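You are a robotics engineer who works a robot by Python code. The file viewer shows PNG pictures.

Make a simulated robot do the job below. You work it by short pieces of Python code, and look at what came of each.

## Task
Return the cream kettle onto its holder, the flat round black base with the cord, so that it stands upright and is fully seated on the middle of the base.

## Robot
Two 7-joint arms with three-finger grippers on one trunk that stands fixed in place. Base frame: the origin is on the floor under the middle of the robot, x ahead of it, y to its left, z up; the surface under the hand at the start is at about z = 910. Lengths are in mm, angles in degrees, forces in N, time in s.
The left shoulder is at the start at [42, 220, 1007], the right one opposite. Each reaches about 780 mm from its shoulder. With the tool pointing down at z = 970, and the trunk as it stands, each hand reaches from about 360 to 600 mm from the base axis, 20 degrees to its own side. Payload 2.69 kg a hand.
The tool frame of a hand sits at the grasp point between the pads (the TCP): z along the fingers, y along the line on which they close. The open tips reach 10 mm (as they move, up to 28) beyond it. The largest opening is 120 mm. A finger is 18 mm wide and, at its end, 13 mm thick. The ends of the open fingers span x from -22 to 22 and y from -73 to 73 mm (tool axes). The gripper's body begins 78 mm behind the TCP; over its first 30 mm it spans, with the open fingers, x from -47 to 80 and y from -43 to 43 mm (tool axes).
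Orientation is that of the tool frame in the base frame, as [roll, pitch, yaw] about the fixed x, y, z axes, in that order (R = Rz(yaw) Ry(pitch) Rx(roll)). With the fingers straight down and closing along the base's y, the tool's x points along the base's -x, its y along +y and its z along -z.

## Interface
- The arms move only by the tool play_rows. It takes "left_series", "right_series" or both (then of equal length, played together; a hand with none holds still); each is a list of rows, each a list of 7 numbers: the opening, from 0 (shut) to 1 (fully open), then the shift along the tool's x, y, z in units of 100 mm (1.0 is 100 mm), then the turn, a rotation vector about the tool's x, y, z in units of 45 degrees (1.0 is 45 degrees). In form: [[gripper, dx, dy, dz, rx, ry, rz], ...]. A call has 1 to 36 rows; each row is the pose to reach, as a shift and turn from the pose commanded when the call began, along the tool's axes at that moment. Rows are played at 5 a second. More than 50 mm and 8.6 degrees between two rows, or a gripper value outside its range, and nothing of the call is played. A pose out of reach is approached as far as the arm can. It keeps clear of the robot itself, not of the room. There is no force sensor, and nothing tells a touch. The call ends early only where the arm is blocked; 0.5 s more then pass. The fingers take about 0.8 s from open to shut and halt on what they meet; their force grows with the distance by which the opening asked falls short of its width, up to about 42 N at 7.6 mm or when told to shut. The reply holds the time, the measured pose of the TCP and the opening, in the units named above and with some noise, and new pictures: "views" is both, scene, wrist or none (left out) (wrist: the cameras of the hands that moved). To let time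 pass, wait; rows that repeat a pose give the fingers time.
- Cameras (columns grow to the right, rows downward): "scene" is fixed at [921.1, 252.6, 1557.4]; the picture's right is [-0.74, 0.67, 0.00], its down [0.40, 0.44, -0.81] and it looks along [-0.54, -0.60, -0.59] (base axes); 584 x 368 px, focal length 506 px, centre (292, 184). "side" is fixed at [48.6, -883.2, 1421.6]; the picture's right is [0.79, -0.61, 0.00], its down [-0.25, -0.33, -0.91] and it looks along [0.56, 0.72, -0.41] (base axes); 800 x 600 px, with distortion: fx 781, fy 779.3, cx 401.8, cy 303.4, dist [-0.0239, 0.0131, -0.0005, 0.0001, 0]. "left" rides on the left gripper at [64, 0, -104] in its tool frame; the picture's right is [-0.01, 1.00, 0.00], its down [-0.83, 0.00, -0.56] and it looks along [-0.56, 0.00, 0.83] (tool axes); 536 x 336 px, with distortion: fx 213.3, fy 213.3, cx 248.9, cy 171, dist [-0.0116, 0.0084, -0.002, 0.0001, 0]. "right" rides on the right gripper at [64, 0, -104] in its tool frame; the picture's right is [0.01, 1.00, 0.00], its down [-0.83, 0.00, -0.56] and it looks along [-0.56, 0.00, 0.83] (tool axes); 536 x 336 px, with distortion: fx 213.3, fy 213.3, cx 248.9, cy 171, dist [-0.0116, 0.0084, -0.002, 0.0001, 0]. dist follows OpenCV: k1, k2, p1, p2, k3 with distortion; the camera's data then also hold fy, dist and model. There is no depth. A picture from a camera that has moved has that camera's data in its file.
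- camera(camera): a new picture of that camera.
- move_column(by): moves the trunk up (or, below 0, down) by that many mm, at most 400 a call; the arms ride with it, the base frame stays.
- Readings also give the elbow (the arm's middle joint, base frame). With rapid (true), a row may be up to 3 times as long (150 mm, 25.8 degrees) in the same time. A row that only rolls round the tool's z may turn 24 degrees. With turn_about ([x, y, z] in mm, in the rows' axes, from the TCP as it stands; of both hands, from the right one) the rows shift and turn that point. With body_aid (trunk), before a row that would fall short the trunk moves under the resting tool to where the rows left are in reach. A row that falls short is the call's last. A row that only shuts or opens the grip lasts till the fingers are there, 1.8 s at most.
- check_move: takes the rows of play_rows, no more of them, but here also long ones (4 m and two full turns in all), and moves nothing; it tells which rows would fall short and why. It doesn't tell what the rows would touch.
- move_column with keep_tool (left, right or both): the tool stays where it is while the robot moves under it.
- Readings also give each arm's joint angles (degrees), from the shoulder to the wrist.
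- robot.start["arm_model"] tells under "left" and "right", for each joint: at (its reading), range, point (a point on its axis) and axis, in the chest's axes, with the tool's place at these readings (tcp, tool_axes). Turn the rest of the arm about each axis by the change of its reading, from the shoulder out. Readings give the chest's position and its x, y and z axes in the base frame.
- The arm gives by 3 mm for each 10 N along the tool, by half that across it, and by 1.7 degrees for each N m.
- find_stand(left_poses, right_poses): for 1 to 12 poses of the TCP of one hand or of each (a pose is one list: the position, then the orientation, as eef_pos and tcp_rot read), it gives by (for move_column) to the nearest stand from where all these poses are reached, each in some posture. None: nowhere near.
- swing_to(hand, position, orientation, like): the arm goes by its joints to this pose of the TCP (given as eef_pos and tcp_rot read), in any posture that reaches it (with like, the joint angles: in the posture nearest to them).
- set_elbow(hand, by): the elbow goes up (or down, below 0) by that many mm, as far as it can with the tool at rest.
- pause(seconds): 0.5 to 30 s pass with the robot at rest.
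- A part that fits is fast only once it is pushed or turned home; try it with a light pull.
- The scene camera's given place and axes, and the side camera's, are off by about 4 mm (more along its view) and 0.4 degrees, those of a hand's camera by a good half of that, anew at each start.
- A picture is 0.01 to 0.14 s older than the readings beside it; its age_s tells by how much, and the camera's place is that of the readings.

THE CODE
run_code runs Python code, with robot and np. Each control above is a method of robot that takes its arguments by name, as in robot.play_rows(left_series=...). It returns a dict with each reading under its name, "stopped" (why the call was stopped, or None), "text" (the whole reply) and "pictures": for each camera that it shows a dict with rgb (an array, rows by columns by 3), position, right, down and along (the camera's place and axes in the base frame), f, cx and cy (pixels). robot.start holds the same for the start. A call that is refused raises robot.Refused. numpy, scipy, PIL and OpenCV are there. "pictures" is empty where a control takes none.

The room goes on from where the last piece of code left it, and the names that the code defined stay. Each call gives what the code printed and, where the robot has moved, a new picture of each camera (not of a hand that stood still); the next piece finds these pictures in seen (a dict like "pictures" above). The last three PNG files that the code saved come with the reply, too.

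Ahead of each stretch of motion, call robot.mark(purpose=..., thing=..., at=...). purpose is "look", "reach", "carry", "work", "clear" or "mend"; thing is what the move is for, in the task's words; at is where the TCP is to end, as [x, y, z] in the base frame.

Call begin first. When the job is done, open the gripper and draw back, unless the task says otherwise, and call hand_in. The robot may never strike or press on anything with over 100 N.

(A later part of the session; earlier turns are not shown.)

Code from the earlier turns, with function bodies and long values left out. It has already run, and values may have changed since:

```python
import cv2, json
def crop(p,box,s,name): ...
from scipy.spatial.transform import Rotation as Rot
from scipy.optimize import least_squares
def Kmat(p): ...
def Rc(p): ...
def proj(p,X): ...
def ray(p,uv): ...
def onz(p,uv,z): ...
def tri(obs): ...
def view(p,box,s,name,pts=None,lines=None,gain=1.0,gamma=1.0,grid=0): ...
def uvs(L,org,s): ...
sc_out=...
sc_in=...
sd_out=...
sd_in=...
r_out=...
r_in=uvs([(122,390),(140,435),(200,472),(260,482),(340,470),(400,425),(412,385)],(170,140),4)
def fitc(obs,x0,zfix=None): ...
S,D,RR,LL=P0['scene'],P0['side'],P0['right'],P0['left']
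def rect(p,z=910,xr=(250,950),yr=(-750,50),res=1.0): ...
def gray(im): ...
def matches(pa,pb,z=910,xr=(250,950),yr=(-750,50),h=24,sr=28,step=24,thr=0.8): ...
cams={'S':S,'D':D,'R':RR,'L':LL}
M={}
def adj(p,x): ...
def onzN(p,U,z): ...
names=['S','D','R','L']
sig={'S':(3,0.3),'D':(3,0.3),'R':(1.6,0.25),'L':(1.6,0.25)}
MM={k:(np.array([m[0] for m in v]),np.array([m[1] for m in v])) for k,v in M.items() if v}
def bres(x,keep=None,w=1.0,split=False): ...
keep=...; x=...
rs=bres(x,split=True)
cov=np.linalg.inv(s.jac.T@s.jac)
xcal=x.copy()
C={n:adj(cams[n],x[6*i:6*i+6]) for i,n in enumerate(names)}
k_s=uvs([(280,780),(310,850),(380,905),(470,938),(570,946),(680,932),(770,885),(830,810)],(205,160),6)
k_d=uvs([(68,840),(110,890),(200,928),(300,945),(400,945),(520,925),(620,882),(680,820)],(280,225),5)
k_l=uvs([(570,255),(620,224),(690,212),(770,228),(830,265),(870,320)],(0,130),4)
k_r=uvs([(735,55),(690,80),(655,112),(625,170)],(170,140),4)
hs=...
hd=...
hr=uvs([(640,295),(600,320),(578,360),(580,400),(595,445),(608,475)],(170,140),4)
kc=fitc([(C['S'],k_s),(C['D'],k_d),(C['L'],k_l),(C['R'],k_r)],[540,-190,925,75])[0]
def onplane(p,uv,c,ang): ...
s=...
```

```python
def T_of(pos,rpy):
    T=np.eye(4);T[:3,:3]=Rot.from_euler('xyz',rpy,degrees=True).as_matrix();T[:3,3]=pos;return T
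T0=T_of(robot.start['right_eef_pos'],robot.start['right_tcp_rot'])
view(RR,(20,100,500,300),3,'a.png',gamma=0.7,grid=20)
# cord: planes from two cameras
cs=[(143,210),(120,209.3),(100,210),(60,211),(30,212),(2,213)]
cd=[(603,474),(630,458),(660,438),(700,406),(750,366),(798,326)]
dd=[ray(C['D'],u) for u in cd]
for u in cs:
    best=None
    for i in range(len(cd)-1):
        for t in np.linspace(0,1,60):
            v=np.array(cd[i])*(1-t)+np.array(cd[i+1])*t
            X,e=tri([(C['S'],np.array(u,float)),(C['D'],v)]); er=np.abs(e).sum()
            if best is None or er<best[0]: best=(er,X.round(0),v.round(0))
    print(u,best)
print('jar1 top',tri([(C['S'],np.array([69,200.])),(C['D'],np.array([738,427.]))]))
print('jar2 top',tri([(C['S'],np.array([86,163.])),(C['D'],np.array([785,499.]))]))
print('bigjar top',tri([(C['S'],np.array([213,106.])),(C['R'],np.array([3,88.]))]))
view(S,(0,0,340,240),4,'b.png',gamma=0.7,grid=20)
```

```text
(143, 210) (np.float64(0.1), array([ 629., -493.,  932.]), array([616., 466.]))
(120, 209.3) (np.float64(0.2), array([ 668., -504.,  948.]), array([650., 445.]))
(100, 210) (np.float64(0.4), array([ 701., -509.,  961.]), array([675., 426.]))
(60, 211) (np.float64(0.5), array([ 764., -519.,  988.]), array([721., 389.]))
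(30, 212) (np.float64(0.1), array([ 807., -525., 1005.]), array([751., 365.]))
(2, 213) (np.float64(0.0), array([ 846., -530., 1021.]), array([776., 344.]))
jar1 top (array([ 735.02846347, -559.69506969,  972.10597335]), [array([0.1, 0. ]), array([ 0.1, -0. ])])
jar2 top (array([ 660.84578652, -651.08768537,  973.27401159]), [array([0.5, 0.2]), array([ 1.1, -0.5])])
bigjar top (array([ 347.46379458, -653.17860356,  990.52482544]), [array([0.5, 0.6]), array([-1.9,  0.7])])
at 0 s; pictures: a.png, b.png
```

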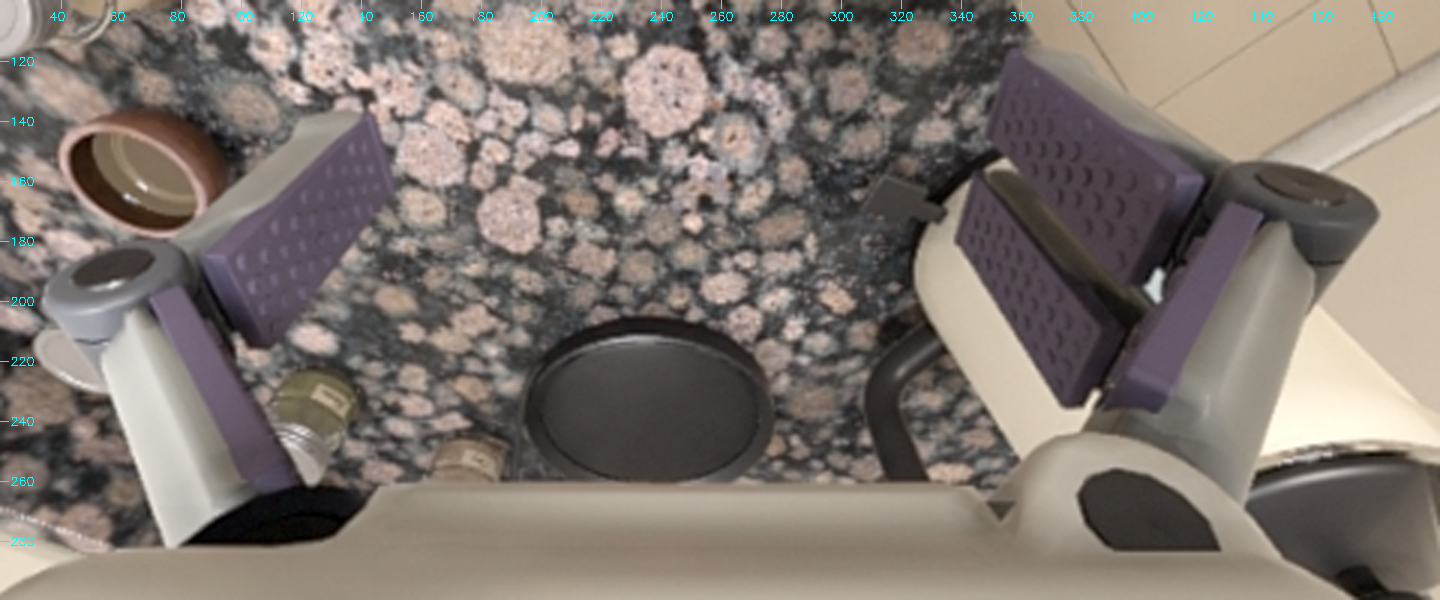

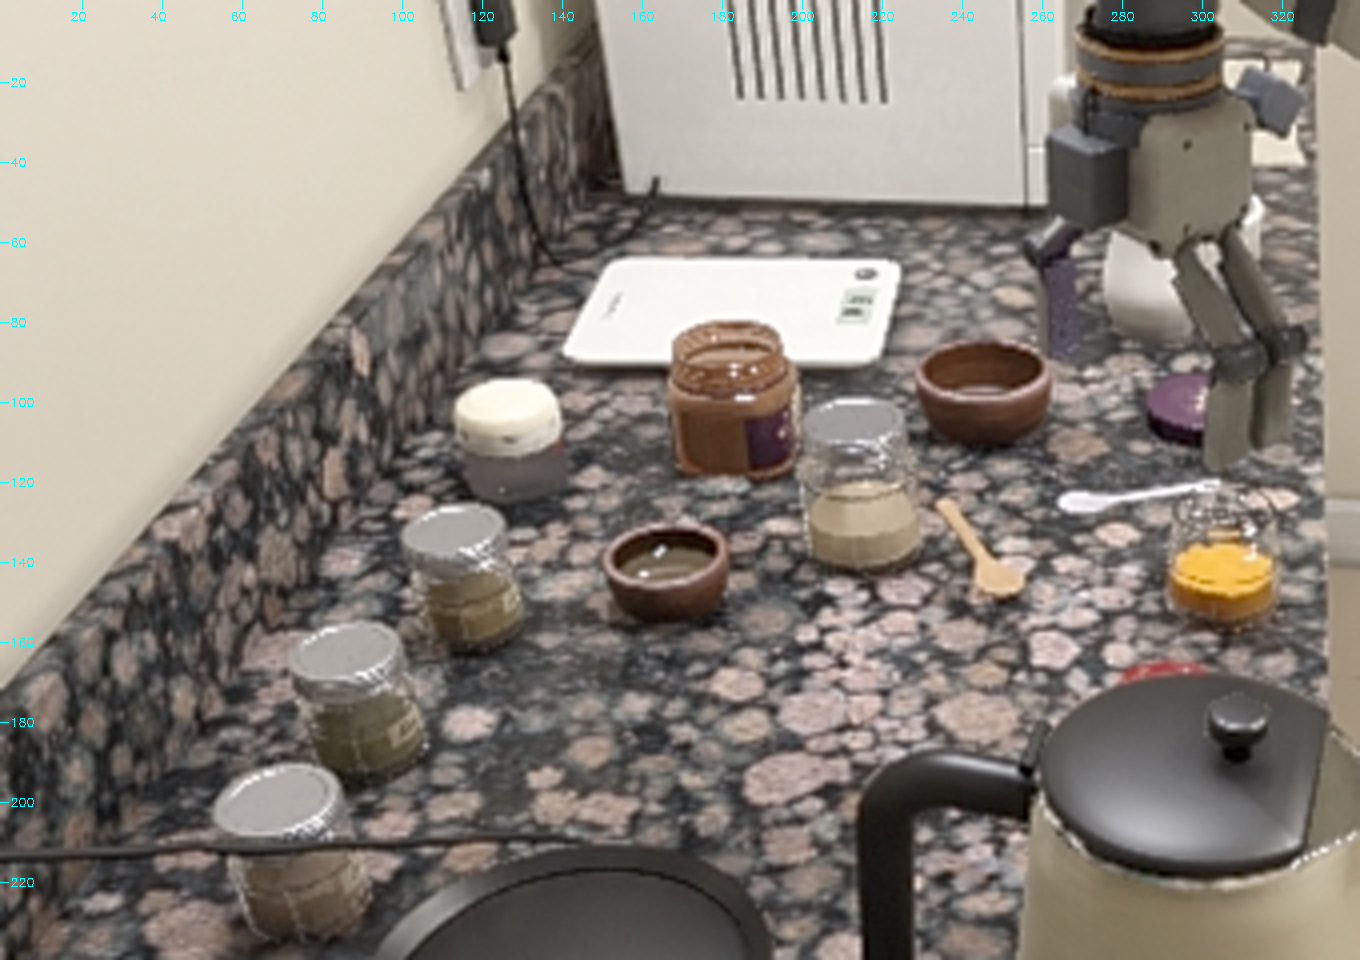

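```python
# pad corners in tool frame
def ontooly(p,T,uv,y):
    o=(np.linalg.inv(T)@np.r_[p['position'],1])[:3]; d=T[:3,:3].T@ray(p,uv); return (o+d*(y-o[1])/d[1]).round(1)
for u,y in [((372,113),-60),((393,185),-60),((222,260),-60),((268,345),-60),((1010,55),60),((988,132),60),((1172,180),60),((975,178),60),((958,240),60),((1068,405),60)]:
    print(u,ontooly(RR,T0,uvs([u],(20,100),3)[0],y))
def grasp_T(c,hang,pitch,camtop,r=125.5,z=1045,depth=6):
    h=np.array([np.cos(np.radians(hang)),np.sin(np.radians(hang)),0]); f=np.array([-h[1],h[0],0])
    zt=f*np.cos(np.radians(pitch))+np.array([0,0,-np.sin(np.radians(pitch))])
    yt=h if camtop else -h; xt=np.cross(yt,zt)
    T=np.eye(4);T[:3,:3]=np.c_[xt,yt,zt];T[:3,3]=np.r_[c[:2],z]+h*r-zt*depth;return T
def rpy(T): return Rot.from_matrix(T[:3,:3]).as_euler('xyz',degrees=True)
def row(Tb,T,g):
    d=np.linalg.inv(Tb)@T
    return [float(g)]+list(d[:3,3]/100)+list(np.degrees(Rot.from_matrix(d[:3,:3]).as_rotvec())/45)
def shift(T,v,tool=False):
    Q=T.copy();Q[:3,3]+=T[:3,:3]@np.array(v,float) if tool else np.array(v,float);return Q
KC=np.array([521.9,-169.2]);BC=np.array([675.8,-413.0])
for camtop in (True,False):
  for pitch in (20,35):
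    G=grasp_T(KC,-53,pitch,camtop); E=grasp_T(BC,-130,pitch,camtop,z=1045+14)
    seq=[shift(G,[0,0,-80],True),G,shift(G,[0,0,55]),shift(E,[0,0,40]),E,shift(E,[0,0,-80],True)]
    r=robot.check_move(right_series=[row(T0,T,0.5) for T in seq])
    print(camtop,pitch,r['text'])
```

```text
(372, 113) [ 12.6 -60.   11.2]
(393, 185) [ -3.5 -60.   11.1]
(222, 260) [ 13.5 -60.  -36. ]
(268, 345) [ -2.4 -60.  -35.6]
(1010, 55) [24.5 60.  12.3]
(988, 132) [ 8.9 60.  12. ]
(1172, 180) [ 25.6  60.  -34.5]
(975, 178) [-1.4 60.  11.8]
(958, 240) [-16.8  60.   11.2]
(1068, 405) [-14.  60. -36.]
True 20 right hand would fall short: row 1, 4, 6 (row 1: joint 1, 6 at its end (1 is at the shoulder); short by 157.0 mm and 120.0 degrees; another posture of the arm reaches the last pose; with body_aid the robot looks for a place from which the rows are in reach)
True 35 right hand would fall short: row 4, 6 (row 4: the arm is stretched; short by 209.0 mm and 257.0 degrees; another posture of the arm reaches the last pose; with body_aid the robot looks for a place from which the rows are in reach)
False 20 right hand would fall short: row 5 (row 5: the arm would meet the other arm; short by 7.0 mm and 0.0 degrees; another posture of the arm reaches the last pose; with body_aid the robot looks for a place from which the rows are in reach)
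False 35 right hand would fall short: row 6 (row 6: the arm would meet the other arm; short by 53.0 mm and 0.0 degrees; another posture of the arm reaches the last pose; with body_aid the robot looks for a place from which the rows are in reach)
at 0 s; pictures: scene, side
```

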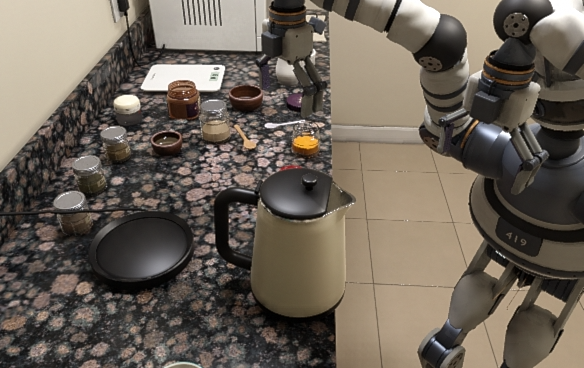

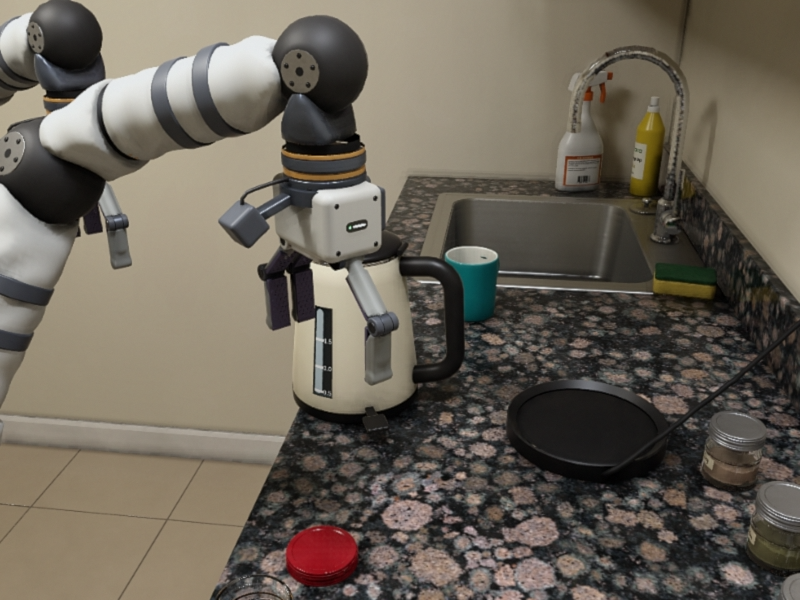

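```python
AM=robot.start['arm_model']['right']
def chestT(r):
    T=np.eye(4);T[:3,:3]=np.array(r['chest axes']).T;T[:3,3]=r['chest position'];return T
CH=chestT(robot.start)
def fk(q,CH=CH,A=AM):
    T=np.eye(4);pts=[]
    for i in range(7):
        p=np.array(A['point'][i]);a=np.array(A['axis'][i]);a=a/np.linalg.norm(a)
        pts.append((CH@T@np.r_[p,1])[:3])
        R=Rot.from_rotvec(a*np.radians(q[i]-A['at'][i])).as_matrix();J=np.eye(4);J[:3,:3]=R;J[:3,3]=p-R@p;T=T@J
    E=np.eye(4);E[:3,:3]=np.array(A['tool_axes']).T;E[:3,3]=A['tcp']
    return CH@T@E,np.array(pts)
q0=np.array(AM['at']);print(fk(q0)[0].round(2),fk(q0)[1].round(0))
lo,hi=np.array(AM['range']).T
def ik(T,qi,elb=None,w=0.02):
    def res(q):
        F,p=fk(q);r=np.r_[F[:3,3]-T[:3,3],np.degrees(Rot.from_matrix(F[:3,:3].T@T[:3,:3]).as_rotvec())*3,(q-qi)*w*0.2]
        if elb is not None: r=np.r_[r,(p[3]-elb)*w]
        return r
    s=least_squares(res,np.clip(qi,lo+.01,hi-.01),bounds=(lo,hi));F,p=fk(s.x)
    return s.x,np.linalg.norm(s.fun[:6]),p
rng=np.random.default_rng(0)
for camtop in (False,True):
  for nm,T in (('G',grasp_T(KC,-53,35,camtop)),('E',grasp_T(BC,-130,35,camtop,z=1059))):
    print(camtop,nm,T[:3,3].round(0),rpy(T).round(0))
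    for elb in ([200,-150,1300],[200,-350,1300],[200,-500,1150],[250,-500,1000]):
        q,e,p=ik(T,q0,np.array(elb,float)); print('  ',q.round(0),round(e,1),p[3].round(0),p[5].round(0))
```

```text
[[-1.00000e+00 -0.00000e+00  0.00000e+00  3.53800e+02]
 [-0.00000e+00  1.00000e+00 -0.00000e+00 -3.89420e+02]
 [-0.00000e+00 -0.00000e+00 -1.00000e+00  1.12398e+03]
 [ 0.00000e+00  0.00000e+00  0.00000e+00  1.00000e+00]] [[  42. -155. 1007.]
 [  42. -221. 1007.]
 [  88. -202. 1079.]
 [ 205. -185. 1248.]
 [ 260. -241. 1293.]
 [ 354. -389. 1344.]
 [ 354. -389. 1289.]]
False G [ 594. -272. 1048.] [-180.   55. -143.]
   [164.  -4. -41.  79.  85. -71. -96.] 0.1 [ 239. -219. 1224.] [ 449. -381. 1175.]
   [170.   5. -27.  79.  71. -60. -94.] 0.1 [ 217. -258. 1239.] [ 449. -381. 1175.]
   [170.   5. -27.  79.  71. -60. -94.] 0.3 [ 217. -259. 1239.] [ 450. -381. 1175.]
   [170.   5. -27.  79.  71. -60. -94.] 0.4 [ 217. -259. 1239.] [ 450. -381. 1175.]
False E [ 591. -506. 1062.] [180.  55. 140.]
   [163.  -3. -43.  75.  30. -23.  -2.] 0.1 [ 242. -224. 1221.] [ 453. -390. 1189.]
   [170.   7. -26.  75. -19. -21.  33.] 0.1 [ 217. -268. 1237.] [ 453. -390. 1189.]
   [170.   7. -26.  75. -19. -22.  33.] 0.3 [ 217. -269. 1237.] [ 453. -390. 1189.]
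   [170.   7. -26.  75. -19. -22.  33.] 0.3 [ 217. -269. 1237.] [ 453. -390. 1189.]
True G [ 594. -272. 1048.] [180. -55.  37.]
   [164.  -4. -41.  79.  85. -71.  84.] 0.1 [ 239. -219. 1224.] [ 449. -381. 1175.]
   [170.   5. -27.  79.  71. -60.  86.] 0.1 [ 217. -258. 1239.] [ 449. -381. 1175.]
   [170.   5. -27.  79.  71. -60.  86.] 0.3 [ 217. -259. 1239.] [ 450. -381. 1175.]
   [170.   5. -27.  79.  71. -60.  86.] 0.4 [ 217. -259. 1239.] [ 450. -381. 1175.]
True E [ 591. -506. 1062.] [180. -55. -40.]
   [ 166.   -0.  -37.   75.   15.  -21. -172.] 0.1 [ 233. -237. 1228.] [ 453. -390. 1189.]
   [ 170.    7.  -26.   75.  -19.  -22. -147.] 0.1 [ 217. -268. 1237.] [ 453. -390. 1189.]
   [ 170.    7.  -26.   75.  -19.  -22. -147.] 0.3 [ 217. -269. 1237.] [ 453. -390. 1189.]
   [ 170.    7.  -26.   75.  -19.  -22. -147.] 0.3 [ 217. -269. 1237.] [ 453. -390. 1189.]
at 0 s; pictures: none, as the robot has not moved
```

```python
from scipy.spatial.transform import Slerp
def interp(A,B,s):
    T=np.eye(4);T[:3,:3]=Slerp([0,1],Rot.from_matrix([A[:3,:3],B[:3,:3]]))([s]).as_matrix()[0];T[:3,3]=A[:3,3]*(1-s)+B[:3,3]*s;return T
def fullpath(pitch,hend,camtop=False,z=1045,back=70):
    G=grasp_T(KC,-53,pitch,camtop,z=z); E=grasp_T(BC,hend,pitch,camtop,z=z+14)
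    Pre=shift(G,[0,0,-70],True)
    seq=[interp(T0,Pre,s) for s in np.linspace(0,1,11)[1:]]+[interp(Pre,G,.5),G,shift(G,[0,0,50])]
    for s in np.linspace(0,1,13)[1:]:
        seq.append(grasp_T(KC*(1-s)+BC*s,-53*(1-s)+hend*s,pitch,camtop,z=z+50))
    seq+=[E,shift(E,[0,0,-back/2],True),shift(E,[0,0,-back],True)]
    return seq
for pitch in (25,35,45):
    for hend in (-110,-120,-130,-140):
        seq=fullpath(pitch,hend)
        r=robot.check_move(right_series=[row(T0,T,0.5) for T in seq]); print(pitch,hend,len(seq),r['text'][:160])
print(r.keys())
```

```text
25 -110 28 every row is in reach
25 -120 28 every row is in reach
25 -130 28 right hand would fall short: row 25 (row 25: the arm would meet the other arm; short by 10.0 mm and 6.0 degrees; another posture of the arm reaches the last pos
25 -140 28 right hand would fall short: row 23, 25, 28 (row 23: the arm would meet the other arm; short by 5.0 mm and 3.0 degrees; another posture of the arm reaches the l
35 -110 28 every row is in reach
35 -120 28 every row is in reach
35 -130 28 right hand would fall short: row 27, 28 (row 27: the arm would meet the other arm; short by 8.0 mm and 0.0 degrees; another posture of the arm reaches the last 
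35 -140 28 right hand would fall short: row 23, 25 (row 23: the arm would meet the other arm; short by 12.0 mm and 7.0 degrees; another posture of the arm reaches the last
45 -110 28 right hand would fall short: row 25 (row 25: the arm is stretched; short by 5.0 mm and 1.0 degrees; another posture of the arm reaches the last pose; with body_
45 -120 28 every row is in reach
45 -130 28 every row is in reach
45 -140 28 right hand would fall short: row 28 (row 28: the arm would meet the other arm; short by 20.0 mm and 0.0 degrees; another posture of the arm reaches the last pos
dict_keys(['stopped', 'text', 'right hand would fall short', 'pictures'])
at 0 s; pictures: scene, side
```

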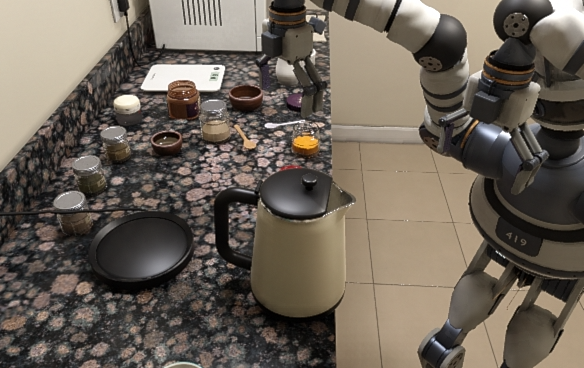

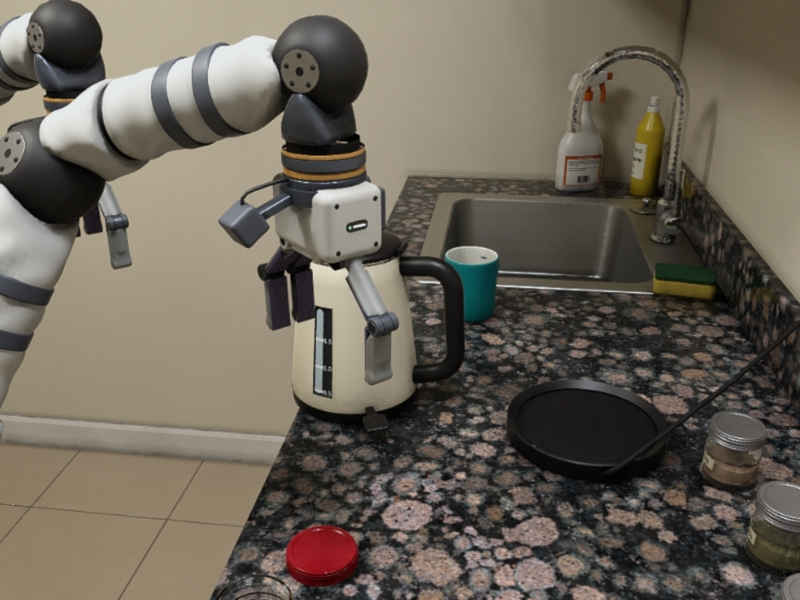

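```python
PITCH=38;ZG=1036;HEND=-122;DEPTH=7
G=grasp_T(KC,-53,PITCH,False,r=125.3,z=ZG,depth=DEPTH); Pre=shift(G,[0,0,-75],True)
def ease(s): return s*s*(3-2*s)
def softlin(s,a=0.25):
    v=1/(1-a)
    return np.where(s<a,v*s*s/(2*a),np.where(s>1-a,1-v*(1-s)**2/(2*a),v*(s-a/2)))
N=12;app=[];gs=[]
c1=T0[:3,3]+(Pre[:3,3]-T0[:3,3])*0.33;c2=Pre[:3,3]-Pre[:3,2]*50
for i in range(1,N+1):
    s=float(softlin(i/N));T=interp(T0,Pre,s)
    T[:3,3]=(1-s)**3*T0[:3,3]+3*(1-s)**2*s*c1+3*(1-s)*s*s*c2+s**3*Pre[:3,3]
    app.append(T);gs.append(max(0.42,1-0.58*i/6))
def steps(seq,Tb):
    o=[]
    for T in seq:
        d=np.linalg.inv(Tb)@T;o.append((round(np.linalg.norm(d[:3,3]),1),round(np.degrees(Rot.from_matrix(d[:3,:3]).magnitude()),1)));Tb=T
    return np.array(o)
print(steps(app,T0).T)
def handpts(op):
    h=op/2;tip=28 if op<70 else 18
    P=[[x,sg*y,z] for x in(-22,0,22) for sg in(1,) for y in (h,h+14) for z in np.linspace(-20,tip,6)]
    P+=[[x,-y,z] for x in(-9,9) for y in (h,h+14) for z in np.linspace(-20,tip,6)]
    P+=[[x,sg*(h+24),-35] for x in(-24,0,24) for sg in(1,-1)]
    P+=[[x,y,z] for x in(-47,0,40,90) for y in(-43,43) for z in(-78,-110,-150)]
    return np.array(P,float)
hprof=np.array([(60,1087),(78,1089),(95,1089),(109,1085),(120,1073),(124,1055),(125,1031),(127,1003),(127,981),(121,963),(109,953),(94,949),(76,945)],float)
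hp=np.vstack([np.linspace(hprof[i],hprof[i+1],8) for i in range(len(hprof)-1)])
def handle3(c,ang,dz=0): return np.c_[c[0]+hp[:,0]*np.cos(np.radians(ang)),c[1]+hp[:,0]*np.sin(np.radians(ang)),hp[:,1]+dz]
def clear(T,op):
    W=handpts(op)@T[:3,:3].T+T[:3,3]
    rb=np.interp(W[:,2],[925,1100],[80,61]);db=np.hypot(*(W[:,:2]-KC).T)-rb
    dh=np.linalg.norm(W[:,None]-handle3(KC,-53)[None],axis=2).min()-11.5
    return round(db.min()),round(dh),round(W[:,2].min())
print([clear(T,120*max(g,0.42)+15*(g>0.42)) for T,g in zip(app,gs)])
print([clear(interp(Pre,G,s),50) for s in np.linspace(0,1,7)])
seq=app+[interp(Pre,G,.5),G,shift(G,[0,0,45])]+[grasp_T(KC*(1-s)+BC*s,-53*(1-s)+HEND*s,PITCH,False,z=ZG+48,depth=DEPTH) for s in np.linspace(0,1,13)[1:]]
E=grasp_T(BC,HEND,PITCH,False,z=ZG+14,depth=DEPTH);seq+=[E,shift(E,[0,0,-40],True),shift(E,[0,0,-80],True)]
print(robot.check_move(right_series=[row(T0,T,0.5) for T in seq])['text'])
for T in (Pre,G,seq[-4],E,seq[-1]):
    q,e,p=ik(T,q0,np.array([240,-190,1220.]));print(q.round(0),round(e,1),p[3].round(0),p[5].round(0))
```

```text
[[ 3.9 12.  21.  26.2 26.6 26.3 25.2 23.5 21.3 15.8  8.7  2.8]
 [ 1.2  3.5  5.8  7.   7.   7.   7.   7.   7.   5.8  3.5  1.2]]
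[(133, 192, 1105), (129, 184, 1102), (119, 167, 1098), (103, 146, 1094), (87, 125, 1091), (70, 99, 1080), (60, 78, 1076), (48, 57, 1071), (39, 38, 1065), (33, 26, 1058), (29, 19, 1054), (28, 18, 1052)]
[(29, 18, 1052), (25, 9, 1044), (23, 7, 1037), (20, 7, 1029), (18, 7, 1021), (16, 7, 1013), (15, 7, 1006)]
every row is in reach
[161. -10. -62.  80.  92. -90. -95.] 0.0 [ 243. -198. 1219.] [ 407. -413. 1222.]
[161.  -7. -47.  78.  88. -75. -95.] 0.0 [ 250. -203. 1212.] [ 454. -377. 1176.]
[156.  -1. -58.  61.  57. -41. -24.] 0.0 [ 263. -239. 1199.] [ 457. -424. 1224.]
[156.  -2. -54.  68.  59. -35. -29.] 0.0 [ 264. -235. 1197.] [ 457. -424. 1190.]
[163. -13. -63.  81.  68. -43. -36.] 0.0 [ 236. -180. 1223.] [ 404. -391. 1239.]
at 0 s; pictures: scene, side
```

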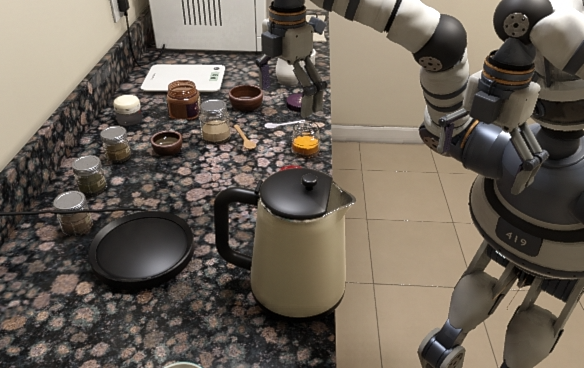

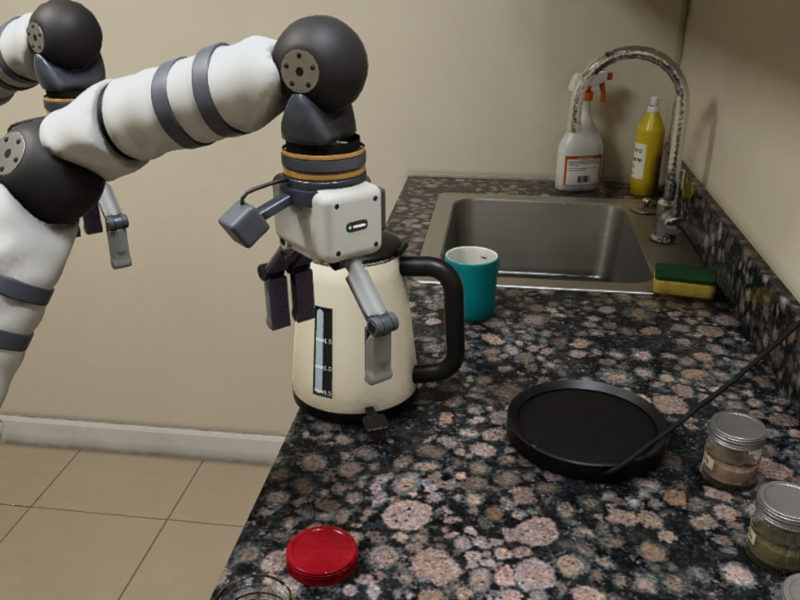

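```python
CMD=T0.copy()
def play(seq,gs,views='both'):
    global CMD,last
    if np.isscalar(gs): gs=[gs]*len(seq)
    last=robot.play_rows(right_series=[row(CMD,T,g) for T,g in zip(seq,gs)],views=views)
    CMD=seq[-1].copy()
    Tm=T_of(last['right_eef_pos'],last['right_tcp_rot'])
    print(last['text']);print('stopped',last['stopped'],'pos err',(Tm[:3,3]-CMD[:3,3]).round(1),'rot err (base)',np.degrees(Rot.from_matrix(Tm[:3,:3]@CMD[:3,:3].T).as_rotvec()).round(2))
    return Tm
robot.mark(purpose='reach',thing='handle of the cream kettle',at=[round(float(v),1) for v in G[:3,3]])
Tm=play(app,gs)
P1=last['pictures'];Tm1=Tm
```

```text
t: 3.0
left_eef_pos: [281.6, -28.9, 1123.9]
left_tcp_rot: [-180.0, 0.0, -180.0]
left_opening: 120.1
left_joint angles: [169.6, 4.3, 86.0, 74.2, -34.0, -104.7, 75.6]
left_elbow: [205.1, 213.5, 1253.1]
right_eef_pos: [546.0, -307.0, 1086.0]
right_tcp_rot: [-180.0, 52.0, -143.2]
right_opening: 50.0
right_joint angles: [163.7, -8.3, -58.2, 80.8, 88.2, -87.1, -95.4]
right_elbow: [235.6, -201.3, 1230.0]
right joints allow a turn about the tool's z of: [260.0, -70.0]
trunk travel left (down, up): [-375.0, 63.0]
chest position: [23.7, -0.8, 1015.2]
chest axes: [[0.9267, 0.0, -0.3759], [0.0, 1.0, 0.0001], [0.3759, -0.0001, 0.9267]]
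stopped None pos err [ 0.3  1.2 -0.5] rot err (base) [-0.  -0.  -0.2]
at 3 s; pictures: scene, right, side
```

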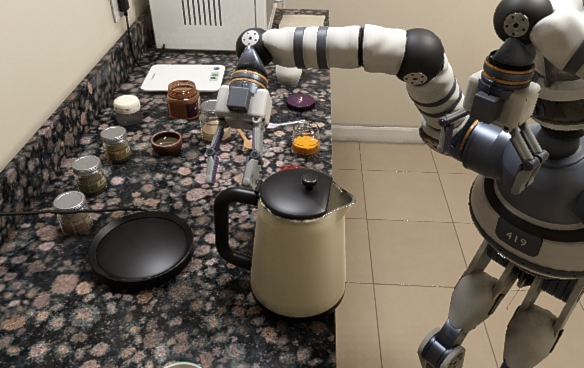

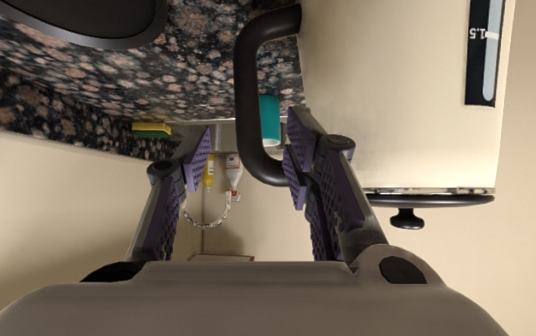

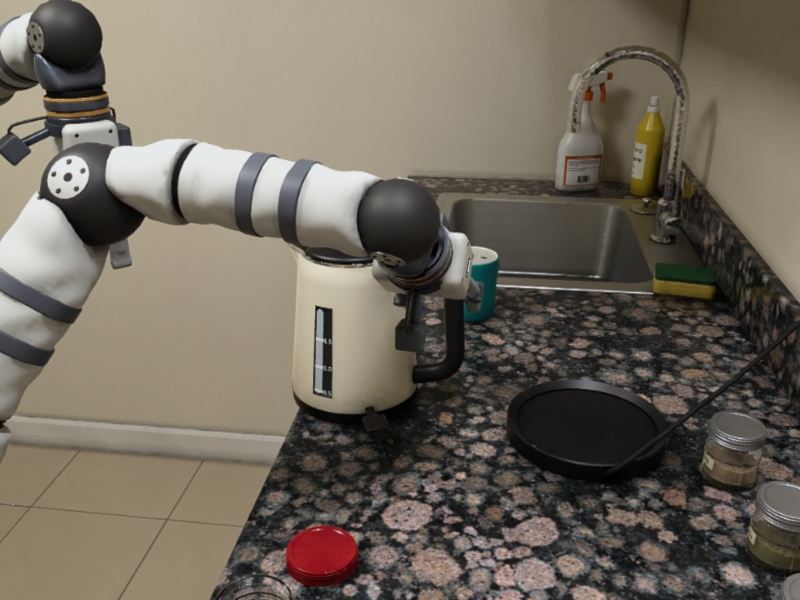

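```python
def cal(p,n):
    q=dict(C[n]);q['rgb']=p['rgb'];return q
# hand camera correction carried in the camera's own axes
Rr0=Rc(RR);hx=np.r_[Rr0@xcal[12:15],Rr0@xcal[15:18]]
def calh(p):
    R=Rc(p);return adj(p,np.r_[R.T@hx[:3],R.T@hx[3:]])
def circ(c,r,z,n=90): a=np.linspace(0,2*np.pi,n);return np.c_[c[0]+r*np.cos(a),c[1]+r*np.sin(a),np.full(n,z)]
h1=calh(P1['right'])
view(h1,(0,0,536,260),3,'a.png',lines=[handle3(KC,-53),circ(KC,61,1102),circ(BC,79,924,200),circ(BC,90,930.5,200)],gamma=0.8,grid=20)
view(cal(P1['scene'],'S'),(180,80,380,330),4,'b.png',lines=[handle3(KC,-53),circ(KC,61,1102),circ(KC,80,925.3),handpts(50)[:60]@Tm[:3,:3].T+Tm[:3,3]],gamma=0.8,grid=20)
```

```text
at 3 s; pictures: a.png, b.png
```

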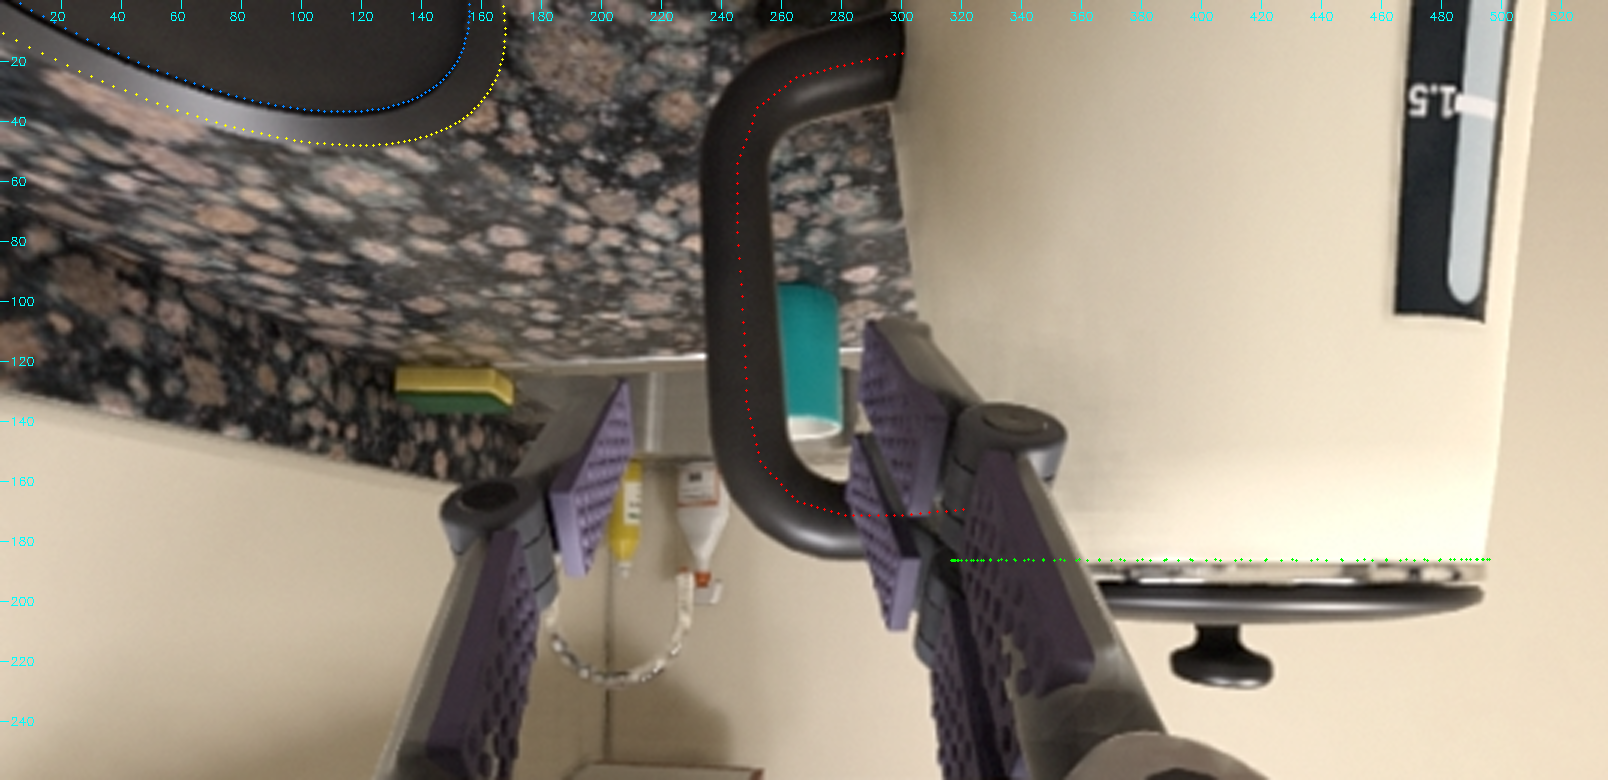

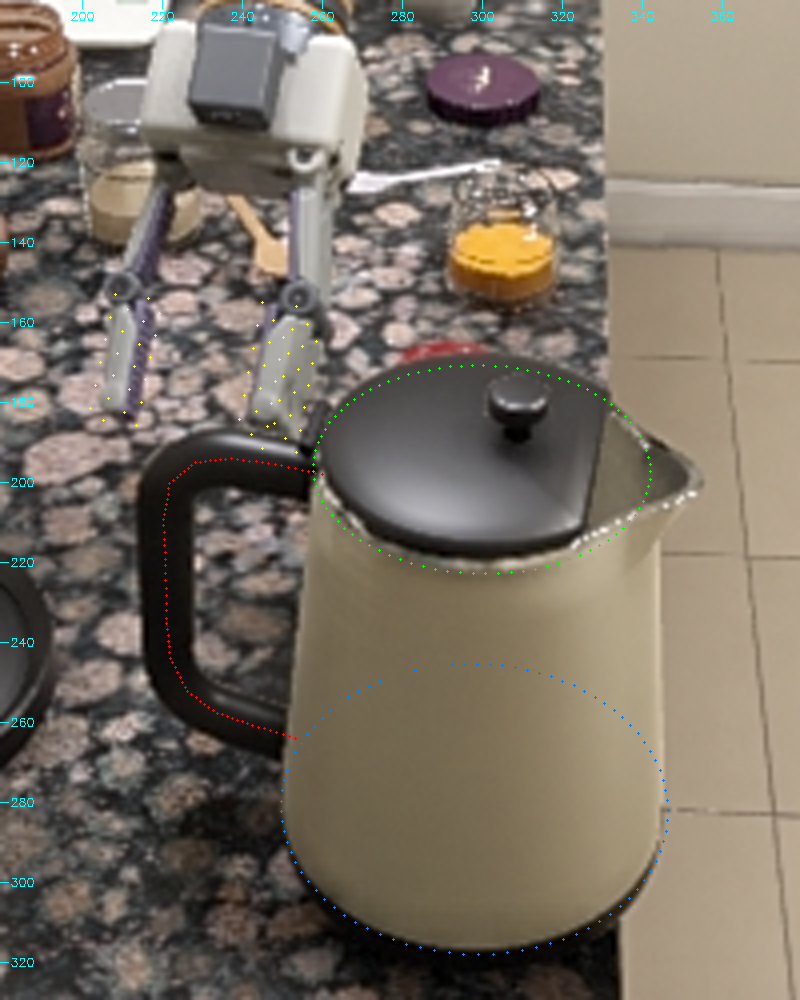

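```python
seq=[interp(Pre,G,float(softlin(i/6,0.3))) for i in range(1,7)]
Tm=play(seq,0.42,views='none')
Tm=play([G],0.0)
P2=last['pictures'];Tm2=Tm
```

```text
t: 4.5
left_eef_pos: [281.5, -28.8, 1124.0]
left_tcp_rot: [-180.0, 0.1, -180.0]
left_opening: 120.1
left_joint angles: [169.6, 4.3, 86.0, 74.2, -34.0, -104.7, 75.6]
left_elbow: [205.1, 213.5, 1253.1]
right_eef_pos: [593.6, -271.4, 1038.8]
right_tcp_rot: [-180.0, 52.0, -143.2]
right_opening: 50.0
right_joint angles: [157.3, -10.3, -52.4, 78.1, 93.1, -79.3, -94.7]
right_elbow: [258.3, -189.4, 1200.9]
right joints allow a turn about the tool's z of: [260.0, -80.0]
trunk travel left (down, up): [-375.0, 63.0]
chest position: [23.6, -0.7, 1015.2]
chest axes: [[0.9267, 0.0, -0.3758], [0.0, 1.0, 0.0], [0.3758, 0.0, 0.9267]]
stopped None pos err [ 0.7  1.2 -1.5] rot err (base) [-0.  -0.  -0.2]
t: 5.8
left_eef_pos: [281.5, -28.9, 1123.9]
left_tcp_rot: [-180.0, 0.0, -180.0]
left_opening: 120.1
left_joint angles: [169.6, 4.3, 86.0, 74.2, -34.0, -104.7, 75.6]
left_elbow: [205.1, 213.5, 1253.1]
right_eef_pos: [593.4, -273.2, 1038.6]
right_tcp_rot: [-177.3, 51.9, -141.1]
right_opening: 23.0
right_joint angles: [157.6, -11.1, -52.6, 79.1, 93.5, -78.4, -96.2]
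right_elbow: [256.6, -186.7, 1205.2]
right joints allow a turn about the tool's z of: [260.0, -80.0]
trunk travel left (down, up): [-375.0, 63.0]
chest position: [23.7, -0.7, 1015.2]
chest axes: [[0.9267, 0.0, -0.3759], [0.0, 1.0, 0.0], [0.3759, 0.0, 0.9267]]
stopped None pos err [ 0.5 -0.6 -1.7] rot err (base) [-1.37 -0.94 -0.23]
at 6 s; pictures: scene, right, side
```

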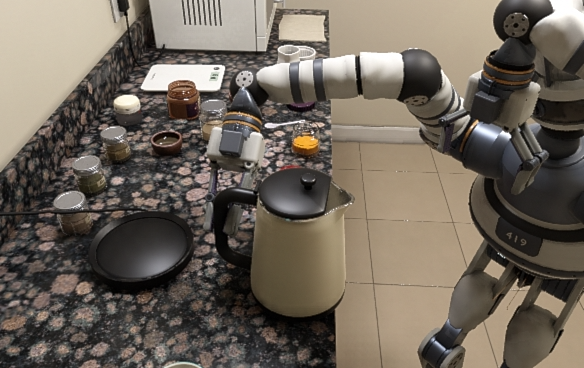

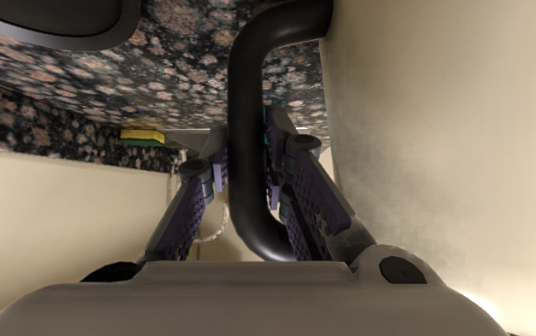

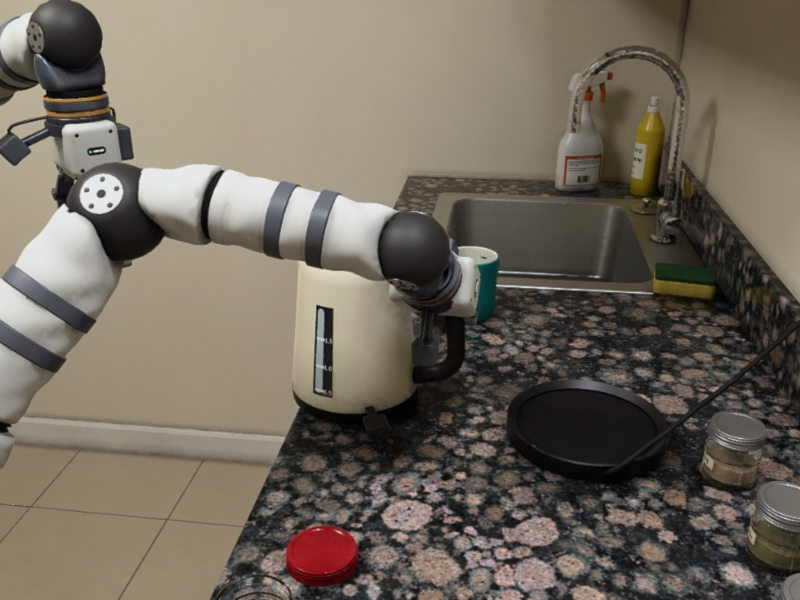

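```python
robot.mark(purpose='carry',thing='cream kettle onto its round black base',at=[round(float(v),1) for v in E[:3,3]])
seq=[shift(G,[0,0,45*float(ease(i/7))]) for i in range(1,8)]
Tm=play(seq,0.0)
P3=last['pictures'];Tm3=Tm
```

```text
t: 7.7
left_eef_pos: [281.7, -28.9, 1123.6]
left_tcp_rot: [-180.0, 0.0, -180.0]
left_opening: 120.1
left_joint angles: [169.7, 4.3, 86.1, 74.0, -34.0, -104.9, 75.6]
left_elbow: [205.1, 213.5, 1253.1]
right_eef_pos: [593.9, -270.9, 1085.8]
right_tcp_rot: [-179.7, 51.8, -143.0]
right_opening: 0.0
right_joint angles: [159.6, -9.3, -54.7, 70.9, 90.3, -82.2, -87.0]
right_elbow: [251.9, -196.5, 1209.8]
right joints allow a turn about the tool's z of: [260.0, -80.0]
trunk travel left (down, up): [-375.0, 63.0]
chest position: [24.0, -0.7, 1014.4]
chest axes: [[0.9259, 0.0, -0.3778], [0.0, 1.0, 0.0], [0.3778, 0.0, 0.9259]]
stopped None pos err [1.  1.7 0.5] rot err (base) [-0.27  0.05 -0.24]
at 8 s; pictures: scene, right, side
```

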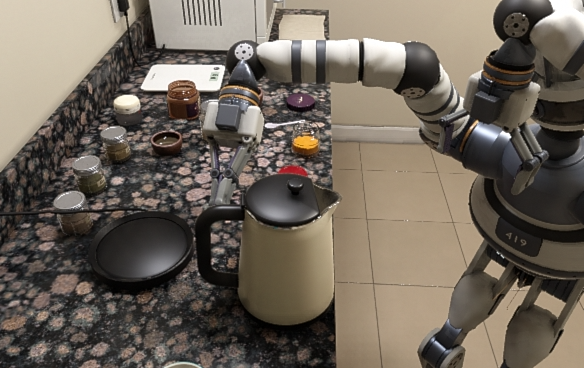

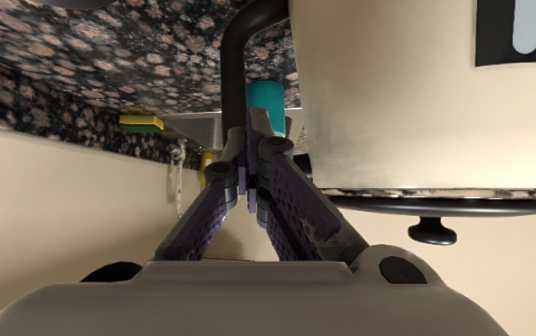

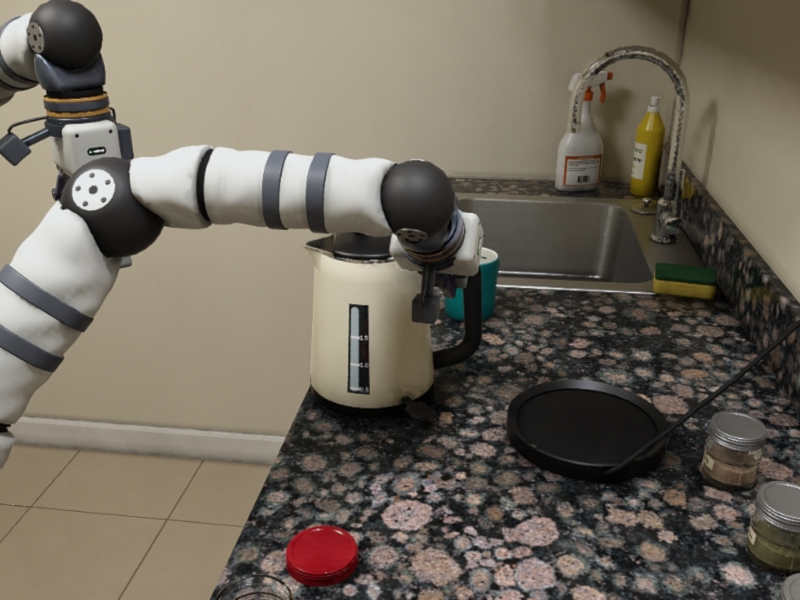

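```python
P3b={k:robot.camera(camera=k)['pictures'][k] for k in ('scene','side','right')}
S3,D3,H3=cal(P3b['scene'],'S'),cal(P3b['side'],'D'),calh(P3b['right'])
view(S3,(185,160,355,335),6,'a.png',gamma=0.7,grid=10)
view(D3,(295,220,495,440),5,'b.png',gamma=0.7,grid=10)
view(calh(P2['right']),(130,0,400,280),4,'c.png',gamma=0.6,grid=20)
```

```text
at 8 s; pictures: a.png, b.png, c.png
```

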